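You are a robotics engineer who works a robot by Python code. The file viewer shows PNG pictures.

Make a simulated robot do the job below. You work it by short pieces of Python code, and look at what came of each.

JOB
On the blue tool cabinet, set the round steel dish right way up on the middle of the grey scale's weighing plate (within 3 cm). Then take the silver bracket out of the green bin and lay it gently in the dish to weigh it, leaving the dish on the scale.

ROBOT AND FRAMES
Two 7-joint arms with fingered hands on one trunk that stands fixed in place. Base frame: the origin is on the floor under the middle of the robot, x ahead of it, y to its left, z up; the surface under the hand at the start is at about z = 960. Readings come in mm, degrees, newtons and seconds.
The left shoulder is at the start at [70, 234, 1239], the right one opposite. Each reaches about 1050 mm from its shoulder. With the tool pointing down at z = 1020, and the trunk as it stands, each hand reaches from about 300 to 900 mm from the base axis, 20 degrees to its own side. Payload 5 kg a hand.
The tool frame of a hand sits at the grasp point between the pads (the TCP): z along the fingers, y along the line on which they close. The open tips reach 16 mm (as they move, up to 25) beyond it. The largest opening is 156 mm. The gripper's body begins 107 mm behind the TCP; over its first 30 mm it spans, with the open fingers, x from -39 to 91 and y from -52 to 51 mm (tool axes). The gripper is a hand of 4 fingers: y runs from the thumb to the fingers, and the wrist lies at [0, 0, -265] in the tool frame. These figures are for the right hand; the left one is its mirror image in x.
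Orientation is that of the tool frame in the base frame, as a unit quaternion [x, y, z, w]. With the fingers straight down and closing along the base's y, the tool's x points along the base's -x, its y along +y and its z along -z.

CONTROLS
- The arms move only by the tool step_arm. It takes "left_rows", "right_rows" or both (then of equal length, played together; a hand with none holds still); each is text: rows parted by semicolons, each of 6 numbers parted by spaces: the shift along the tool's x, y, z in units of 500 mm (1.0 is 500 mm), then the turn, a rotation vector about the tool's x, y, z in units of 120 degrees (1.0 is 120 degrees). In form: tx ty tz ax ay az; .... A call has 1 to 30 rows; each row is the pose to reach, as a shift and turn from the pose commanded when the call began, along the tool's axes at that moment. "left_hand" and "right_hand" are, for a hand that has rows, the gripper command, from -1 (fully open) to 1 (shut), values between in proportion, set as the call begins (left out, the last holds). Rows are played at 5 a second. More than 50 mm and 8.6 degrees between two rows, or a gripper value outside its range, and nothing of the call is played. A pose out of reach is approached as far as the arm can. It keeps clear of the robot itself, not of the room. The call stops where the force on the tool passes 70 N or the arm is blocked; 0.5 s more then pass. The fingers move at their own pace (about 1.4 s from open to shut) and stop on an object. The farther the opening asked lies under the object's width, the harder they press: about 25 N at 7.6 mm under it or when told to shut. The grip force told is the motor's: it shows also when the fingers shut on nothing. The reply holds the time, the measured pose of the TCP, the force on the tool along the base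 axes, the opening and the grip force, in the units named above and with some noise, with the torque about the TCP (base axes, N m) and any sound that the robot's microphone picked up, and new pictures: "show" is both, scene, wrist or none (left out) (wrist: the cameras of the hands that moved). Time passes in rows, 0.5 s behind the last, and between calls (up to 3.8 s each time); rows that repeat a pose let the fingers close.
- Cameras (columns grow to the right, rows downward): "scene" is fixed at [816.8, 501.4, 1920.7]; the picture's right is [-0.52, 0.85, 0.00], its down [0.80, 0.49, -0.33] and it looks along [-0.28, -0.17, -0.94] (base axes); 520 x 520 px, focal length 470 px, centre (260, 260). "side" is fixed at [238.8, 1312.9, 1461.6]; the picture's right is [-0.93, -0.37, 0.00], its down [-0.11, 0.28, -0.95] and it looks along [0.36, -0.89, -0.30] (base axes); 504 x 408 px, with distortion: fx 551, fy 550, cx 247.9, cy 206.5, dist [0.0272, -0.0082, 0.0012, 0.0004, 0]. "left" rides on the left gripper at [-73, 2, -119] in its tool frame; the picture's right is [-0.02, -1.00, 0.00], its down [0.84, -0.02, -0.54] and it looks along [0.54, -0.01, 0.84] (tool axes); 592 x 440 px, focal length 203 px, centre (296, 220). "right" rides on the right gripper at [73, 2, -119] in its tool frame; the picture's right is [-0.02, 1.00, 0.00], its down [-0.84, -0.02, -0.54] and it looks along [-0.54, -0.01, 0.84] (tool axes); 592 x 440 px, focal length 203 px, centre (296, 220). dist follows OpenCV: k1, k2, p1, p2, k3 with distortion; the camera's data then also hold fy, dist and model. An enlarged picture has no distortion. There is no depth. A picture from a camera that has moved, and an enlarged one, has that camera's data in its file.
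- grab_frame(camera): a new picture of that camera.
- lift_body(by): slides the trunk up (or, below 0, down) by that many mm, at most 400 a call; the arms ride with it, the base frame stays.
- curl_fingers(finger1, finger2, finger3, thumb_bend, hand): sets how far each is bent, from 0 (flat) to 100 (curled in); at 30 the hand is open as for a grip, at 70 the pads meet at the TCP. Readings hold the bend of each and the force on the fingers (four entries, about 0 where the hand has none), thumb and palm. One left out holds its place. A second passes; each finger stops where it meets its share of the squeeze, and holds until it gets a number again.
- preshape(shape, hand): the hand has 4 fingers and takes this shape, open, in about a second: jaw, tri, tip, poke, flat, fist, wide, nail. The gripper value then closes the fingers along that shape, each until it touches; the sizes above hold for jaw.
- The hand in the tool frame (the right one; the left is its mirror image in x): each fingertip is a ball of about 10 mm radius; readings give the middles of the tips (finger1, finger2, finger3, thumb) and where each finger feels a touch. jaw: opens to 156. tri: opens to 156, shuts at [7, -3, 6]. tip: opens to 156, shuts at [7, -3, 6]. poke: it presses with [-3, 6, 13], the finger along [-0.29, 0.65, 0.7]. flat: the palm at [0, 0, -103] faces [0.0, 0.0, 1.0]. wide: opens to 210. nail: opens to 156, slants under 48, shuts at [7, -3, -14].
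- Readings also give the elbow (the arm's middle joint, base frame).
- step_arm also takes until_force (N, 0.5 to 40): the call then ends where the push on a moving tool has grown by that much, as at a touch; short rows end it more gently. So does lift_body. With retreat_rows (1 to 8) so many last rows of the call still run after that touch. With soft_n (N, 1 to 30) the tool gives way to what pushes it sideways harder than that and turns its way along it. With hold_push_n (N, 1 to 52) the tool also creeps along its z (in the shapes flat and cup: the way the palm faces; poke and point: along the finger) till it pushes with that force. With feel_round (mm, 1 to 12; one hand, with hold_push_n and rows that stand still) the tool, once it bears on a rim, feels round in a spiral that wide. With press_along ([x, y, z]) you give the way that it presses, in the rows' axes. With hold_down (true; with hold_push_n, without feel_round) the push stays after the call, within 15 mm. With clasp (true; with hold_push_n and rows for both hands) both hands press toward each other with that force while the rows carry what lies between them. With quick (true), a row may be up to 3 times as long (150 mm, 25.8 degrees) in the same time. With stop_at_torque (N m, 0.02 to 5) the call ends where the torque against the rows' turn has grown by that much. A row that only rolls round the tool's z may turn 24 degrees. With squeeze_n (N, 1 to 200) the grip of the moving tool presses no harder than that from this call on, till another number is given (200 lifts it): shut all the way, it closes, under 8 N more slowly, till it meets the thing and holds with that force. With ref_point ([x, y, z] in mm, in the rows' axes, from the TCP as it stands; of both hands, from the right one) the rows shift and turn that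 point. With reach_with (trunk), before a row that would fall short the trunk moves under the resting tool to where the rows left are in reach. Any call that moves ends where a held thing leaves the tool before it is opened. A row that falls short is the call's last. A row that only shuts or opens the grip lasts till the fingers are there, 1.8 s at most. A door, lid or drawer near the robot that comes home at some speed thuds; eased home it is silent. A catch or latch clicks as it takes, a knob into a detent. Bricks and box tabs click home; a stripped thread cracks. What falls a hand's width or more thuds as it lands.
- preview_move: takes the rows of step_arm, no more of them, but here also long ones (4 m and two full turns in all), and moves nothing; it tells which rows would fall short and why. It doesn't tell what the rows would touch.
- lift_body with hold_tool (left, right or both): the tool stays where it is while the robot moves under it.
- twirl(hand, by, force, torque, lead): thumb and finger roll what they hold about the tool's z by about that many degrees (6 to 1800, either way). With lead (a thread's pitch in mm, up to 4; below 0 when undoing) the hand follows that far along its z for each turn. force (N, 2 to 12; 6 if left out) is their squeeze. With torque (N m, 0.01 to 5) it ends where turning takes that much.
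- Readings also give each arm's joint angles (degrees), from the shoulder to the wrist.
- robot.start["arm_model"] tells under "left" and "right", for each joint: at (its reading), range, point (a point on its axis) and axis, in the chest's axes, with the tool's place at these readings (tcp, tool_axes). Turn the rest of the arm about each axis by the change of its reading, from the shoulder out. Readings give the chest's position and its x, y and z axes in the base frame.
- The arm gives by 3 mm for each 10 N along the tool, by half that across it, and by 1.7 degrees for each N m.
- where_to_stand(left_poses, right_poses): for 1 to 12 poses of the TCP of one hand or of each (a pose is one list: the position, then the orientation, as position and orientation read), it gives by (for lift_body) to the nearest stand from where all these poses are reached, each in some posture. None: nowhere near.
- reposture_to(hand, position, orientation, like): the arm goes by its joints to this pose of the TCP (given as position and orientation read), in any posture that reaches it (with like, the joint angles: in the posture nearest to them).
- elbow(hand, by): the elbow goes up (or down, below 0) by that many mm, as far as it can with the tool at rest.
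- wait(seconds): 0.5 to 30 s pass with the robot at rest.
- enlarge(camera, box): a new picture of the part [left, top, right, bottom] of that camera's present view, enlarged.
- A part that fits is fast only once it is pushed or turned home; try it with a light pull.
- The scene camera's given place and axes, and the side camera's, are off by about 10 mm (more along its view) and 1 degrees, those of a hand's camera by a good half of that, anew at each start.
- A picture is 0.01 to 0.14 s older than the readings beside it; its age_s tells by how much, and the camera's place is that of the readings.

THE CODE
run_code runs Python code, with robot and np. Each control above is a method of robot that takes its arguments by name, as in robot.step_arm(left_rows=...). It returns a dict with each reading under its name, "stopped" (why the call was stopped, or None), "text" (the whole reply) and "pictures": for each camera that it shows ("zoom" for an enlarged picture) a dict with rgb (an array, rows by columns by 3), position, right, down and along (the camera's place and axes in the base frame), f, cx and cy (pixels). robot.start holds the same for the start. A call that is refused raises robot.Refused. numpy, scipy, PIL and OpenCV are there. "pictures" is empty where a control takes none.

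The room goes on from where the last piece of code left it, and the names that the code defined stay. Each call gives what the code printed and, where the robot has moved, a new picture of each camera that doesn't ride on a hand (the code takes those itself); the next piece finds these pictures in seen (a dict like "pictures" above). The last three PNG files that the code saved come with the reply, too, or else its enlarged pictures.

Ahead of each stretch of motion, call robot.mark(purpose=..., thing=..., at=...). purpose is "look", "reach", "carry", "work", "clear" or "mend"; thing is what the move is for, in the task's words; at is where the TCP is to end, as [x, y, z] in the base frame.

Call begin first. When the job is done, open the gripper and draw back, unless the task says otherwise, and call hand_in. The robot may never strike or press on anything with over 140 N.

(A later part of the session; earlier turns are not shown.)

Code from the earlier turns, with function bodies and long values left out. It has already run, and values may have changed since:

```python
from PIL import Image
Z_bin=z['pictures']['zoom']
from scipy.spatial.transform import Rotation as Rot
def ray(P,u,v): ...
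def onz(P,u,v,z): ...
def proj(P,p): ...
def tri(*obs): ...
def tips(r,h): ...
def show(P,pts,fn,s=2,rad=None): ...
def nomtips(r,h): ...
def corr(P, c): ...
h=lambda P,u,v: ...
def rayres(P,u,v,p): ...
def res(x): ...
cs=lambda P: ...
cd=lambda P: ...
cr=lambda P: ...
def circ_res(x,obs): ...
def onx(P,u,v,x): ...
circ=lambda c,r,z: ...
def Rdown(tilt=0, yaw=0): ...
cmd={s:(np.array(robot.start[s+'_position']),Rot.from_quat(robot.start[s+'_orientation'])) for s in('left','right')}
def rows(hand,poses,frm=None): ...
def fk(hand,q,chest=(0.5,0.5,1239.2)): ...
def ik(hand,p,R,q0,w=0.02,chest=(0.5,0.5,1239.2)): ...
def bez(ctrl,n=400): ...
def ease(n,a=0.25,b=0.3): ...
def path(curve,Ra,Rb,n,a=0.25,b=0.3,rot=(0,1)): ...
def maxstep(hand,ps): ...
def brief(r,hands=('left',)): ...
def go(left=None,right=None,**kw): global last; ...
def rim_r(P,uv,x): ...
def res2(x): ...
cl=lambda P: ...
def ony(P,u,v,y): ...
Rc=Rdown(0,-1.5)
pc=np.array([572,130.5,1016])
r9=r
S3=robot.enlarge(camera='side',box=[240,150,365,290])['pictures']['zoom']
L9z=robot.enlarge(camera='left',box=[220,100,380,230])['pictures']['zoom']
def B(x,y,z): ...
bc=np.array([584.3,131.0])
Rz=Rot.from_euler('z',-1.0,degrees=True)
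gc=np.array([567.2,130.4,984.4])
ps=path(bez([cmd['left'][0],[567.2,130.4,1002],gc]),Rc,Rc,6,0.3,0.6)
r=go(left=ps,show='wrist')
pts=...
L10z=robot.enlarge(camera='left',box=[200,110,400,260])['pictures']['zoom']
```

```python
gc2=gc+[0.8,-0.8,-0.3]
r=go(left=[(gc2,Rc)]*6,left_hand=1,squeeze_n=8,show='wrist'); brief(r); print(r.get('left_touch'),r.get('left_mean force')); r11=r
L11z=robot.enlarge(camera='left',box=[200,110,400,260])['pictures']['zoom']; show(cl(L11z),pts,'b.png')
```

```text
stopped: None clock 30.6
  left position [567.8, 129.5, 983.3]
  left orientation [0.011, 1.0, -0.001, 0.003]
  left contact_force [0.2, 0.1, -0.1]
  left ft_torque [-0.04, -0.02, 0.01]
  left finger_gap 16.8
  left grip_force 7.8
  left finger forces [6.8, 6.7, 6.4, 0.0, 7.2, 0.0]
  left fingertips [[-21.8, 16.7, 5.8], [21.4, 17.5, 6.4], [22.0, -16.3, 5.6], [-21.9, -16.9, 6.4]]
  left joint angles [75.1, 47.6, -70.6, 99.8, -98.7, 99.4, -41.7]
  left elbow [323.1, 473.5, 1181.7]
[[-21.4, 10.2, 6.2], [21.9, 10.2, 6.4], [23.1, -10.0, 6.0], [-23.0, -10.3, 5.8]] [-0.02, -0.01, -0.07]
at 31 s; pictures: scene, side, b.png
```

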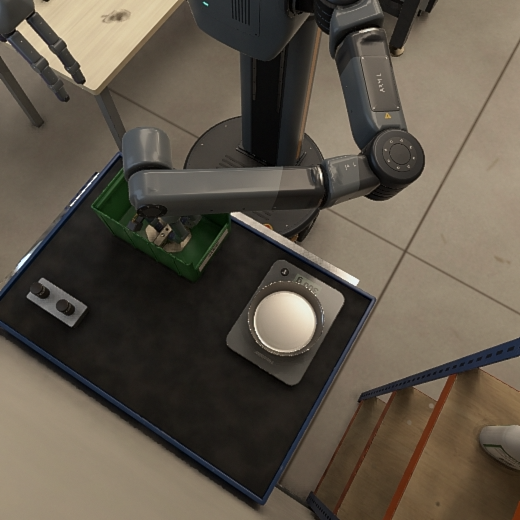

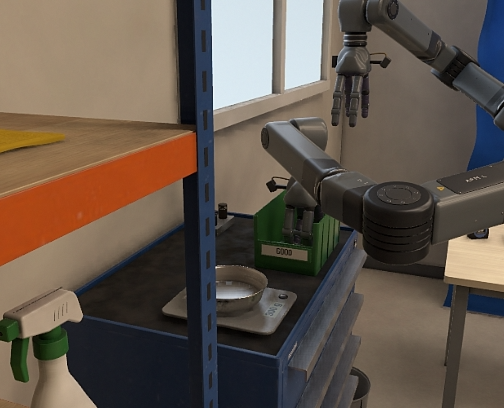

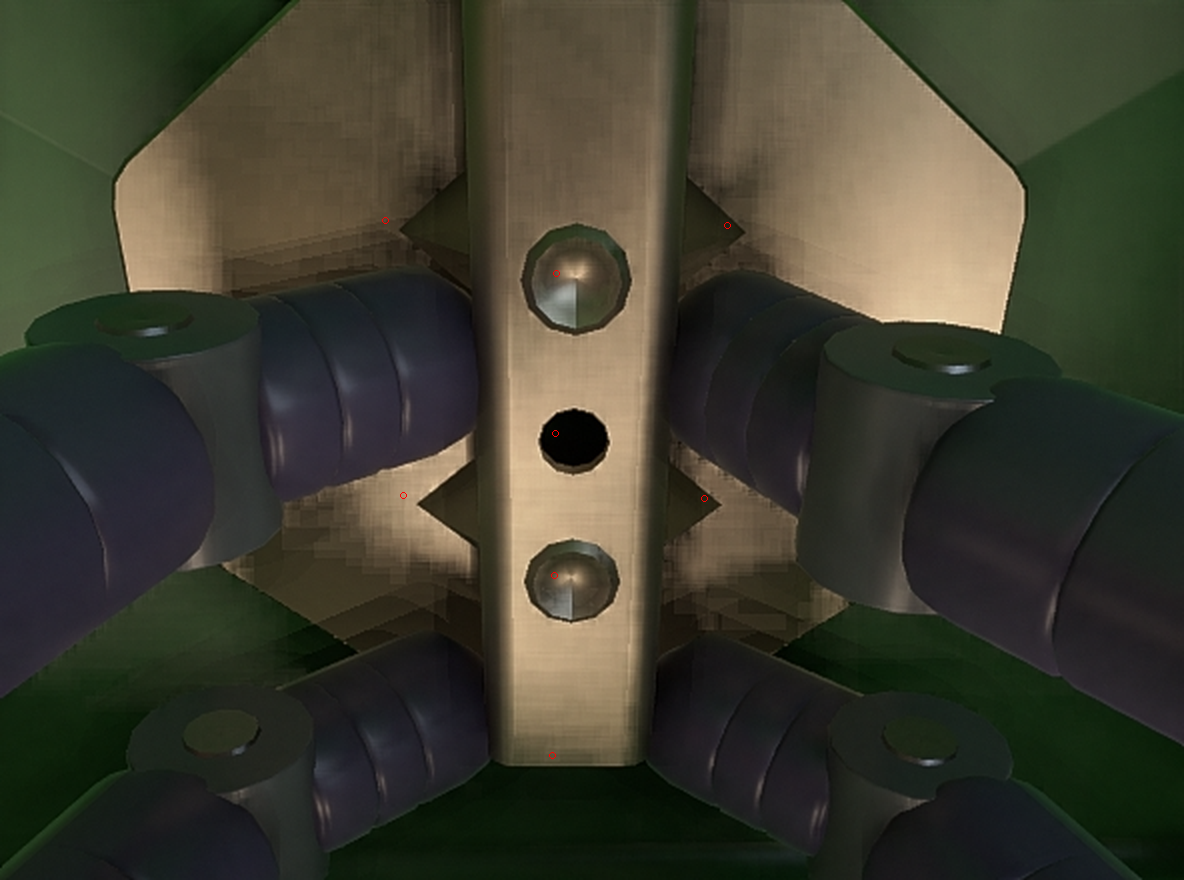

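```python
robot.mark(purpose='carry',thing='silver bracket',at=[607.5,451,1010])
ps=[(gc2+[0,0,d],Rc) for d in (2,6,11,15)]
r=go(left=ps,show='wrist'); brief(r); print(r.get('left_touch'),r.get('left_mean force')); r12=r
L12z=robot.enlarge(camera='left',box=[200,110,400,260])['pictures']['zoom']; show(cl(L12z),np.array(pts)+[0,0,15],'b.png')
```

```text
stopped: None clock 31.7
  left position [568.2, 130.3, 998.4]
  left orientation [0.011, 1.0, -0.001, 0.003]
  left contact_force [-0.5, -0.7, -1.2]
  left ft_torque [-0.01, 0.01, -0.02]
  left finger_gap 16.9
  left grip_force 8.1
  left finger forces [6.8, 6.6, 6.5, 0.0, 7.0, 0.0]
  left fingertips [[-21.5, 18.2, 6.3], [21.4, 17.5, 6.4], [22.0, -16.3, 5.6], [-21.9, -16.9, 6.4]]
  left joint angles [76.2, 47.3, -69.9, 99.5, -97.8, 100.7, -41.6]
  left elbow [327.8, 468.5, 1183.8]
[[-21.6, 10.3, 6.5], [21.9, 10.3, 5.8], [22.1, -10.6, 6.0], [-21.8, -10.7, 5.8]] None
at 32 s; pictures: scene, side, b.png
```

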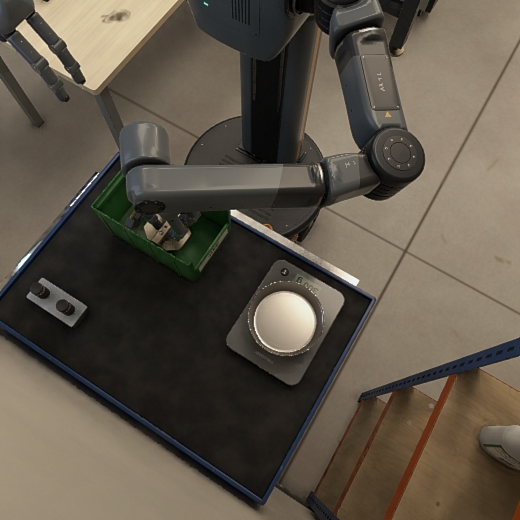

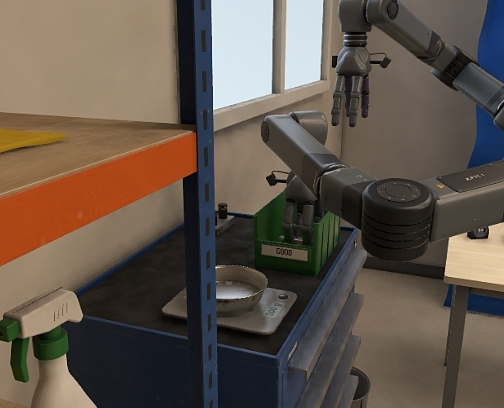

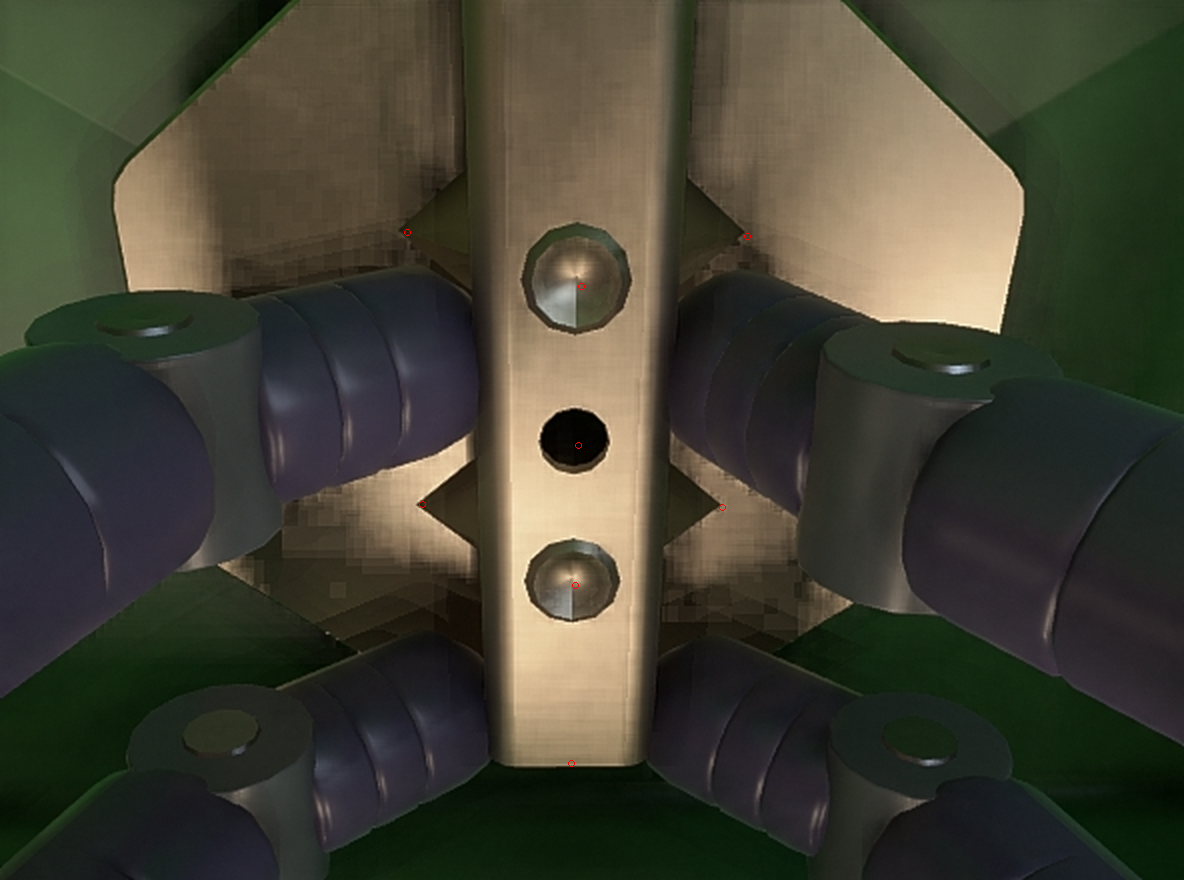

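```python
p=cmd['left'][0]; ad=np.array([607.3,450.6,1021])
cv=bez([p,p+[0,0,95],p+[-4,-5,128],[558,230,1128],[560,340,1112],[607,453,1115],ad+[0,0,70],ad]); ps=path(cv,Rc,Rc,20,0.35,0.4)
print(np.array([q for q,_ in ps])[::2],maxstep('left',ps))
pv=robot.preview_move(left_rows=rows('left',ps))['text']; print(pv)
if 'every row is in reach' in pv:
    r=go(left=ps,show='wrist'); brief(r); print([l for l in r['text'].split('\n') if 'sound' in l or 'touch' in l]); r13=r
    dp=np.array(r['left_position'])-r11['left_position']
    show(cl(r['pictures']['left']),np.r_[np.array(pts)+dp,circ([624,451],75,1021)],'a.png')
    S1=robot.enlarge(camera='side',box=[180,240,310,345])['pictures']['zoom']; show(cd(S1),[],'c.png')
```

```text
[[ 568.   129.6 1002.7]
 [ 567.8  129.8 1030.1]
 [ 566.3  139.9 1077.8]
 [ 564.9  190.5 1109.4]
 [ 568.   253.6 1115.9]
 [ 575.2  316.6 1114. ]
 [ 586.5  378.4 1106.1]
 [ 600.3  431.  1086.3]
 [ 606.9  449.9 1048.2]
 [ 607.3  450.6 1024.1]] 31.770688334156564
every row is in reach
left fingertips at the last pose, as now bent (base frame): [[630.0, 468.0, 1015.0], [586.0, 468.0, 1015.0], [585.0, 434.0, 1015.0], [629.0, 433.0, 1015.0]]
stopped: None clock 36.2
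  left position [607.2, 450.5, 1021.7]
  left orientation [0.013, 1.0, 0.001, 0.001]
  left contact_force [-0.6, -0.1, -0.7]
  left ft_torque [0.0, -0.02, 0.01]
  left finger_gap 16.9
  left grip_force 7.8
  left finger forces [6.8, 6.7, 6.5, 0.1, 7.0, 0.1]
  left fingertips [[-21.5, 18.2, 6.3], [21.4, 17.5, 6.4], [22.0, -16.3, 5.6], [-21.9, -16.9, 6.4]]
  left joint angles [79.9, 73.2, -71.8, 84.4, -93.9, 98.1, -80.9]
  left elbow [202.8, 562.5, 1226.0]
['left_touch: [[-21.9, 9.0, 5.9], [21.9, 10.7, 6.7], [21.5, -10.1, 5.3], [-22.7, -9.5, 6.4]]']
at 36 s; pictures: scene, side, a.png, c.png
```

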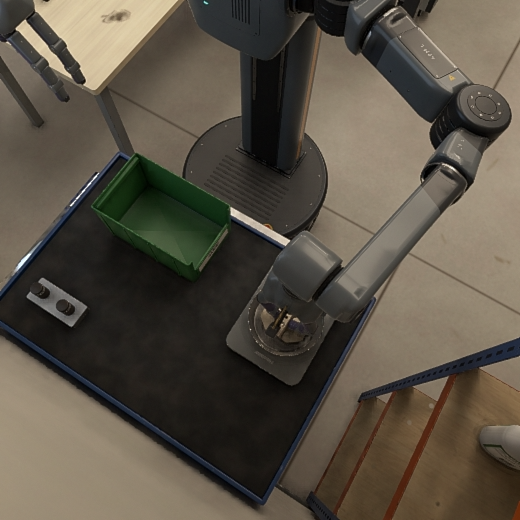

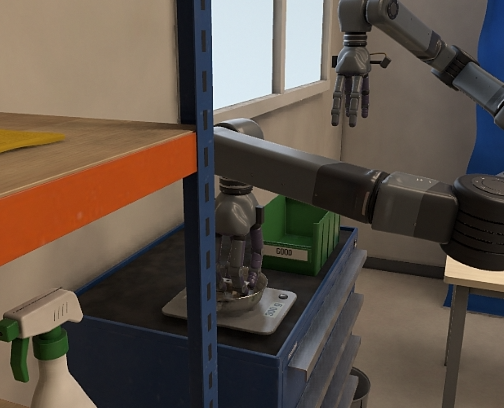

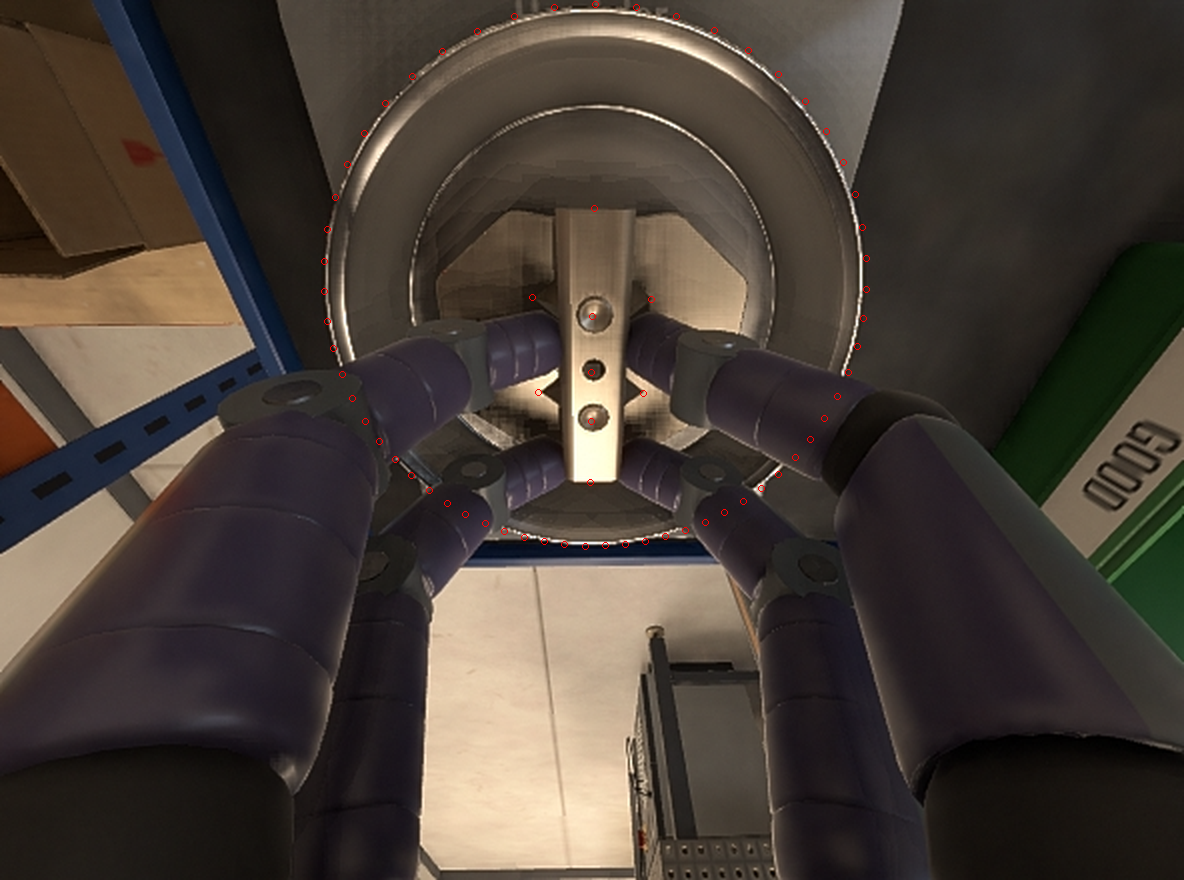

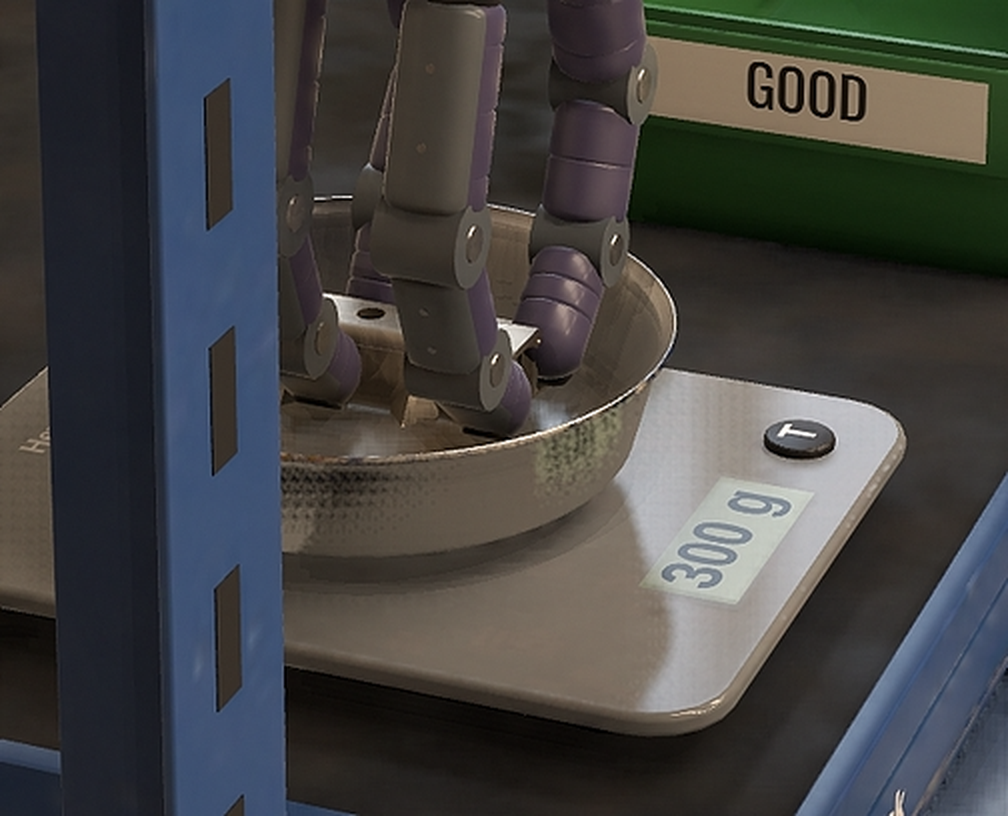

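```python
ps=[(ad+[0,0,-d],Rc) for d in (3.5,6.5,8.5,10,11.2,12.4,13.6,14.8,16)]
r=go(left=ps,until_force=2,show='none'); brief(r); print([l for l in r['text'].split('\n') if 'sound' in l or 'touch' in l])
S1=robot.enlarge(camera='side',box=[180,240,310,345])['pictures']['zoom']; show(cd(S1),[],'c.png')
```

```text
stopped: stopped in row 6 (left hand): the force on the tool changed by as much as was asked; the commanded pose now lies on the row's line, as far along as the tool got clock 37.8
  left position [608.0, 450.5, 1012.1]
  left orientation [0.013, 1.0, 0.0, 0.002]
  left contact_force [-0.1, -0.1, -0.7]
  left ft_torque [-0.04, -0.01, -0.01]
  left finger_gap 16.9
  left grip_force 8.0
  left finger forces [7.0, 6.7, 6.3, 0.0, 7.3, 0.0]
  left fingertips [[-21.5, 18.2, 6.3], [21.4, 17.5, 6.4], [22.0, -16.3, 5.6], [-21.9, -16.9, 6.4]]
  left joint angles [79.2, 73.2, -72.0, 84.4, -94.0, 97.1, -81.0]
  left elbow [199.7, 561.6, 1226.4]
['left_touch: [[-22.5, 9.4, 6.1], [21.5, 10.8, 5.9], [21.7, -9.9, 5.3], [-22.8, -10.4, 6.7]]']
at 38 s; pictures: scene, side, c.png
```

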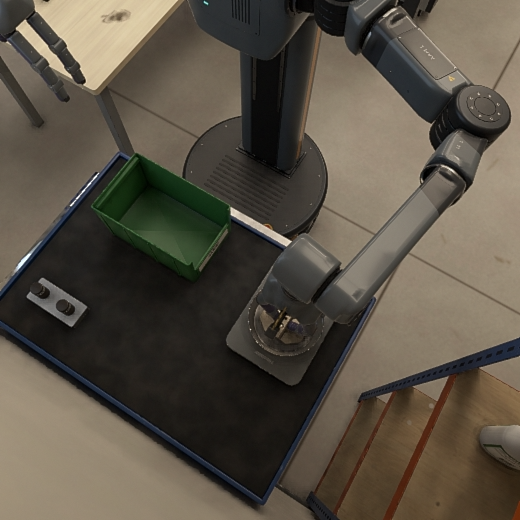

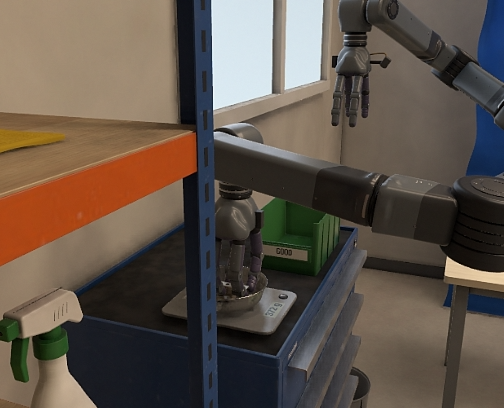

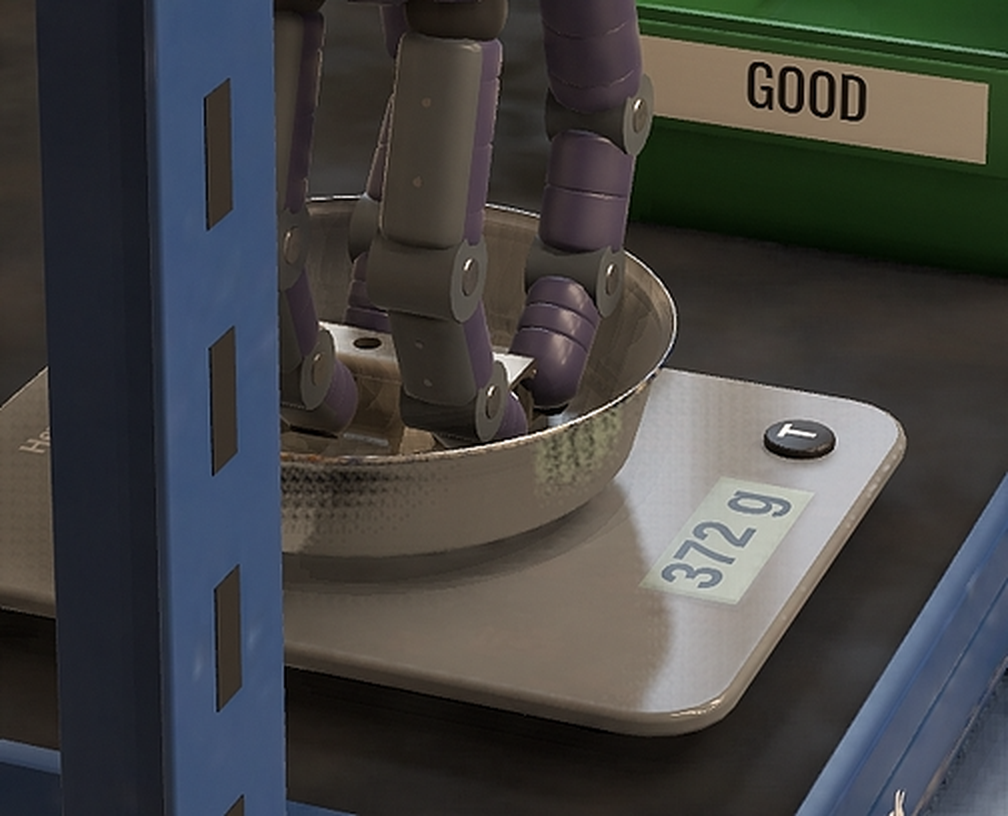

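```python
p=cmd['left'][0].copy(); cmd['left']=(p,Rc)
up=p+[0,0,60]
ps=[(p,Rc)]*3+path(bez([p,up]),Rc,Rc,5,0.5,0.3)
robot.mark(purpose='clear',thing='silver bracket',at=up.tolist())
r=go(left=ps,left_hand=0.58,show='wrist'); brief(r); print([l for l in r['text'].split('\n') if 'sound' in l or 'touch' in l])
show(cl(r['pictures']['left']),circ([624,451],75,1021),'a.png')
S1=robot.enlarge(camera='side',box=[180,240,310,345])['pictures']['zoom']; show(cd(S1),[],'c.png')
```

```text
stopped: None clock 40.7
  left position [607.2, 449.7, 1070.5]
  left orientation [0.013, 1.0, 0.001, 0.002]
  left contact_force [-0.3, -0.1, 1.4]
  left ft_torque [0.01, 0.0, 0.0]
  left finger_gap 31.9
  left grip_force 0.0
  left finger forces [0.0, 0.0, 0.0, 0.0, 0.0, 0.0]
  left fingertips [[-21.7, 25.4, 6.2], [21.8, 26.3, 6.7], [22.6, -24.8, 5.6], [-22.6, -25.8, 5.9]]
  left joint angles [83.2, 71.8, -69.1, 82.9, -94.1, 103.9, -81.2]
  left elbow [208.8, 559.8, 1233.9]
[]
at 41 s; pictures: scene, side, a.png, c.png
```

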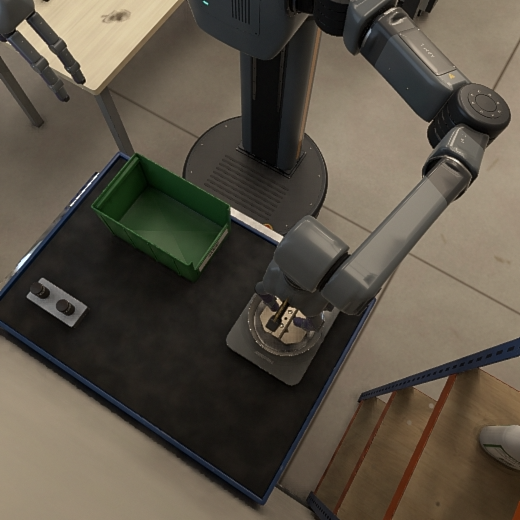

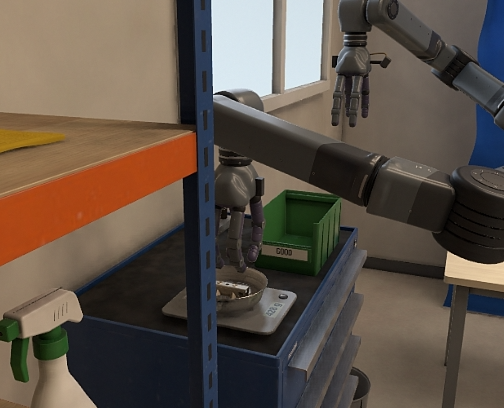

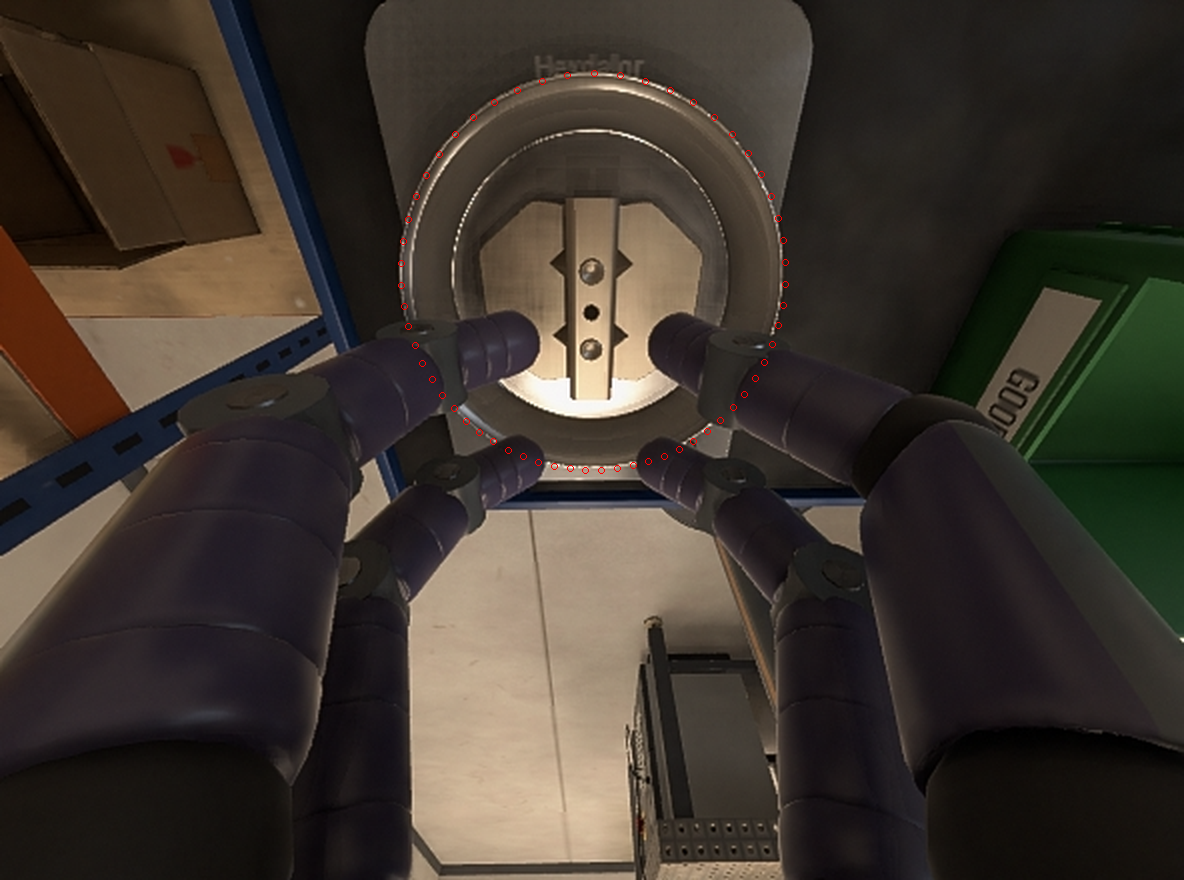

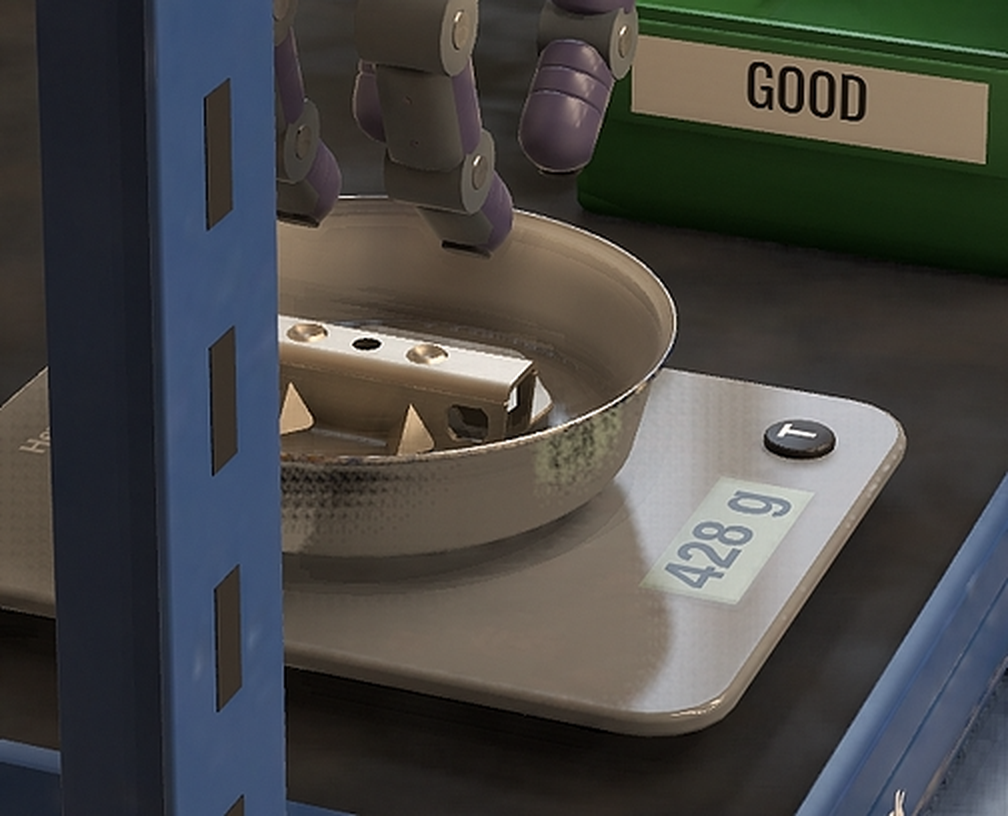

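```python
p=cmd['left'][0].copy(); end=np.array([470,440,1170])
ps=path(bez([p,p+[-10,0,70],end]),Rc,Rc,8,0.35,0.4)
pv=robot.preview_move(left_rows=rows('left',ps))['text']; print(pv,maxstep('left',ps))
if 'every row is in reach' in pv:
    robot.mark(purpose='clear',thing='silver bracket',at=end.tolist())
    r=go(left=ps,left_hand=-1,show='none'); brief(r)
    Z6=robot.enlarge(camera='scene',box=[220,252,352,384])['pictures']['zoom']
    show(cs(Z6),np.r_[circ([624,451],75,1021),[[618,450.3,979.5]]],'a.png')
    S1=robot.enlarge(camera='side',box=[150,180,360,350])['pictures']['zoom']; show(cd(S1),[],'c.png')
    Zb=robot.enlarge(camera='scene',box=[85,140,245,300])['pictures']['zoom']
    Image.fromarray(np.hstack([Z_bin['rgb'],Zb['rgb']])).save('b.png')
```

```text
every row is in reach
left fingertips at the last pose, as now bent (base frame): [[492.0, 465.0, 1163.0], [448.0, 467.0, 1163.0], [446.0, 416.0, 1163.0], [490.0, 413.0, 1163.0]] 30.94221527274804
stopped: None clock 42.7
  left position [469.6, 440.7, 1170.6]
  left orientation [0.013, 1.0, 0.001, 0.002]
  left contact_force [0.0, -0.6, 0.5]
  left ft_torque [-0.03, 0.0, 0.01]
  left finger_gap 154.6
  left grip_force 0.1
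  left finger forces [0.0, 0.1, 0.0, 0.0, 0.0, 0.0]
  left fingertips [[-22.1, 87.9, 6.0], [22.3, 88.2, 5.9], [22.3, -86.7, 5.9], [-22.0, -86.9, 5.8]]
  left joint angles [87.0, 88.0, -61.5, 103.4, -84.0, 114.6, -74.8]
  left elbow [112.4, 584.9, 1254.5]
at 43 s; pictures: scene, side, a.png, c.png, b.png
```

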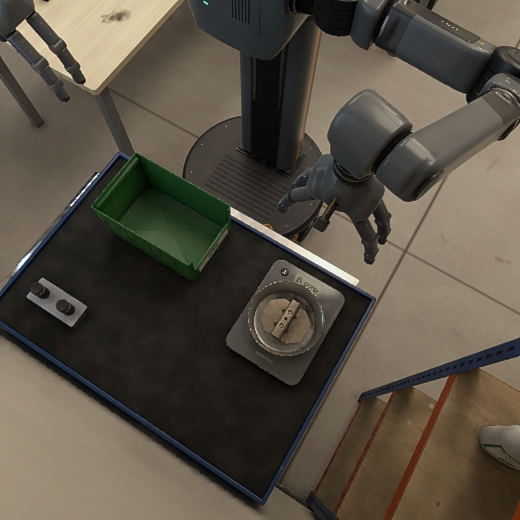

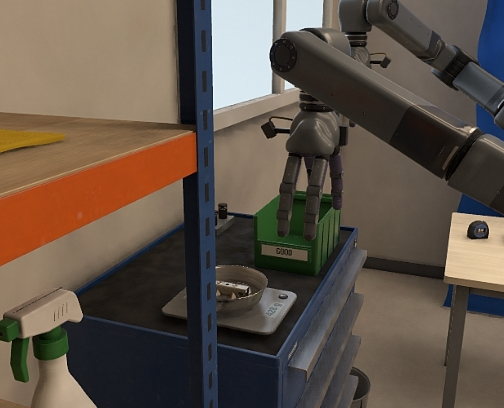

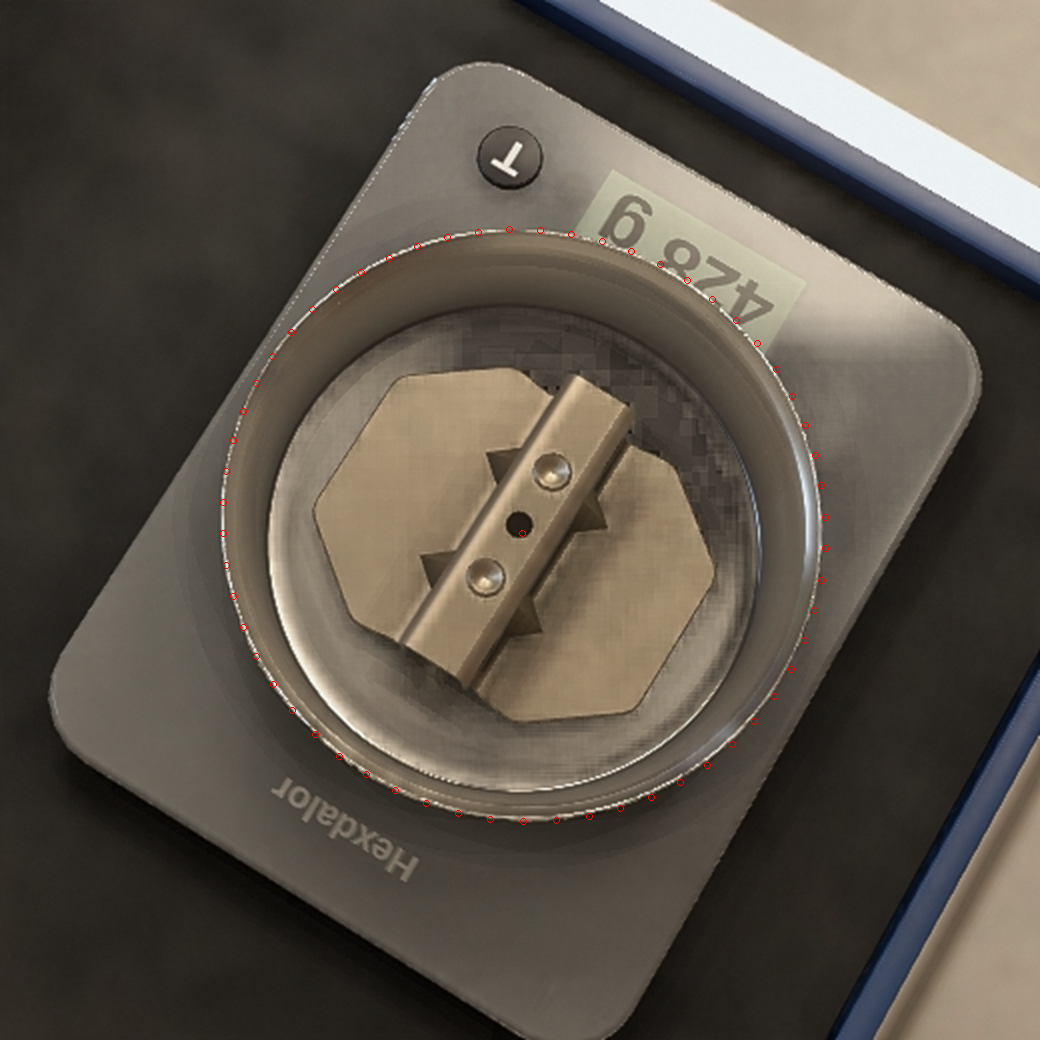

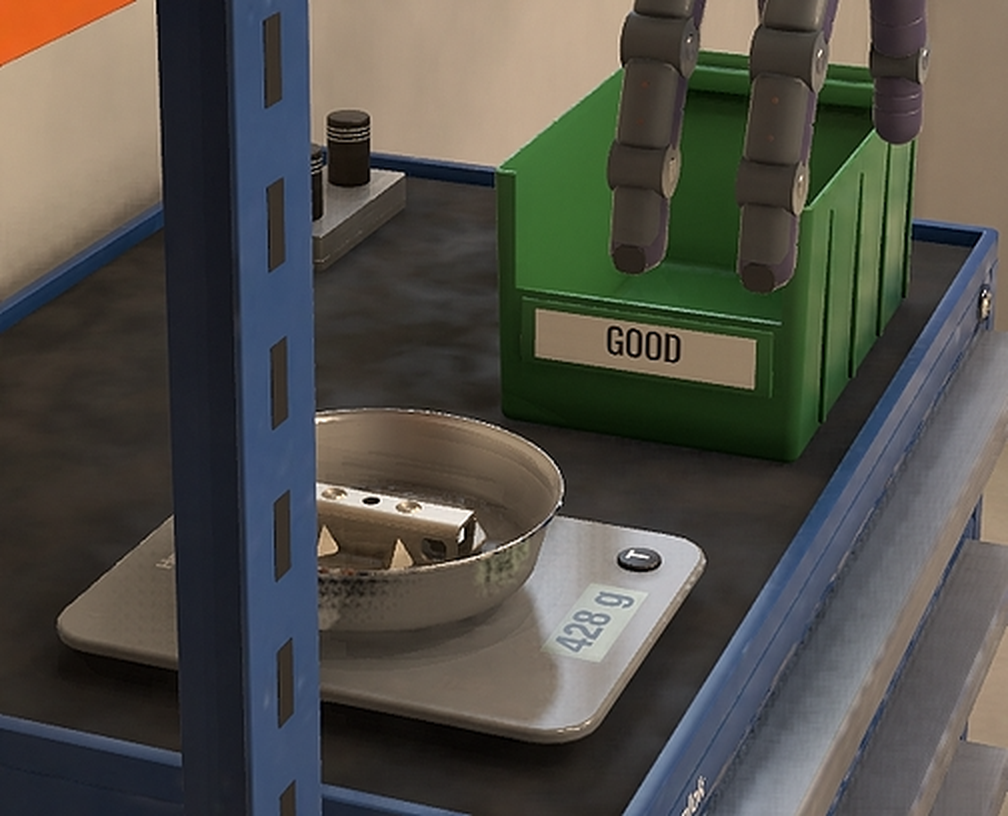

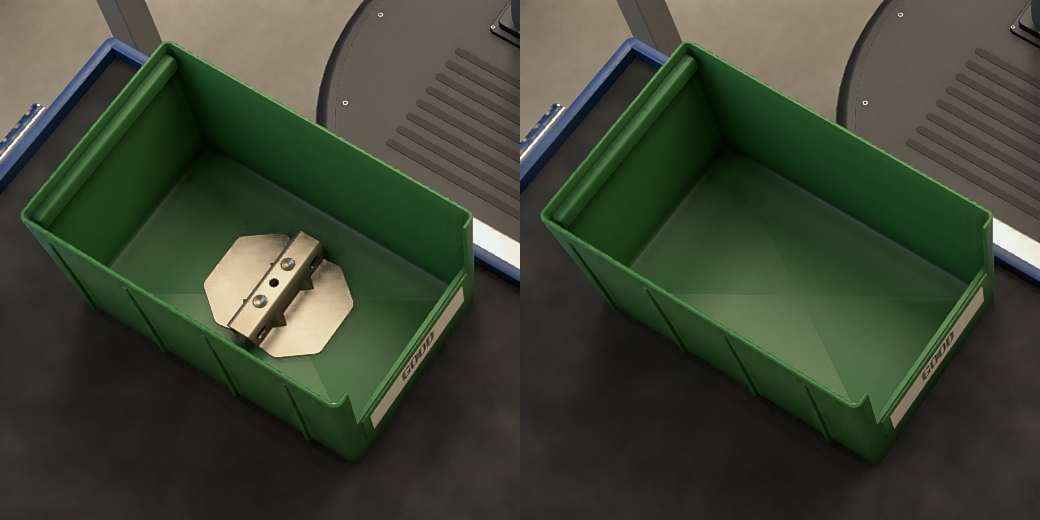

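Request:
hand_in()

```text
Handed in.
```

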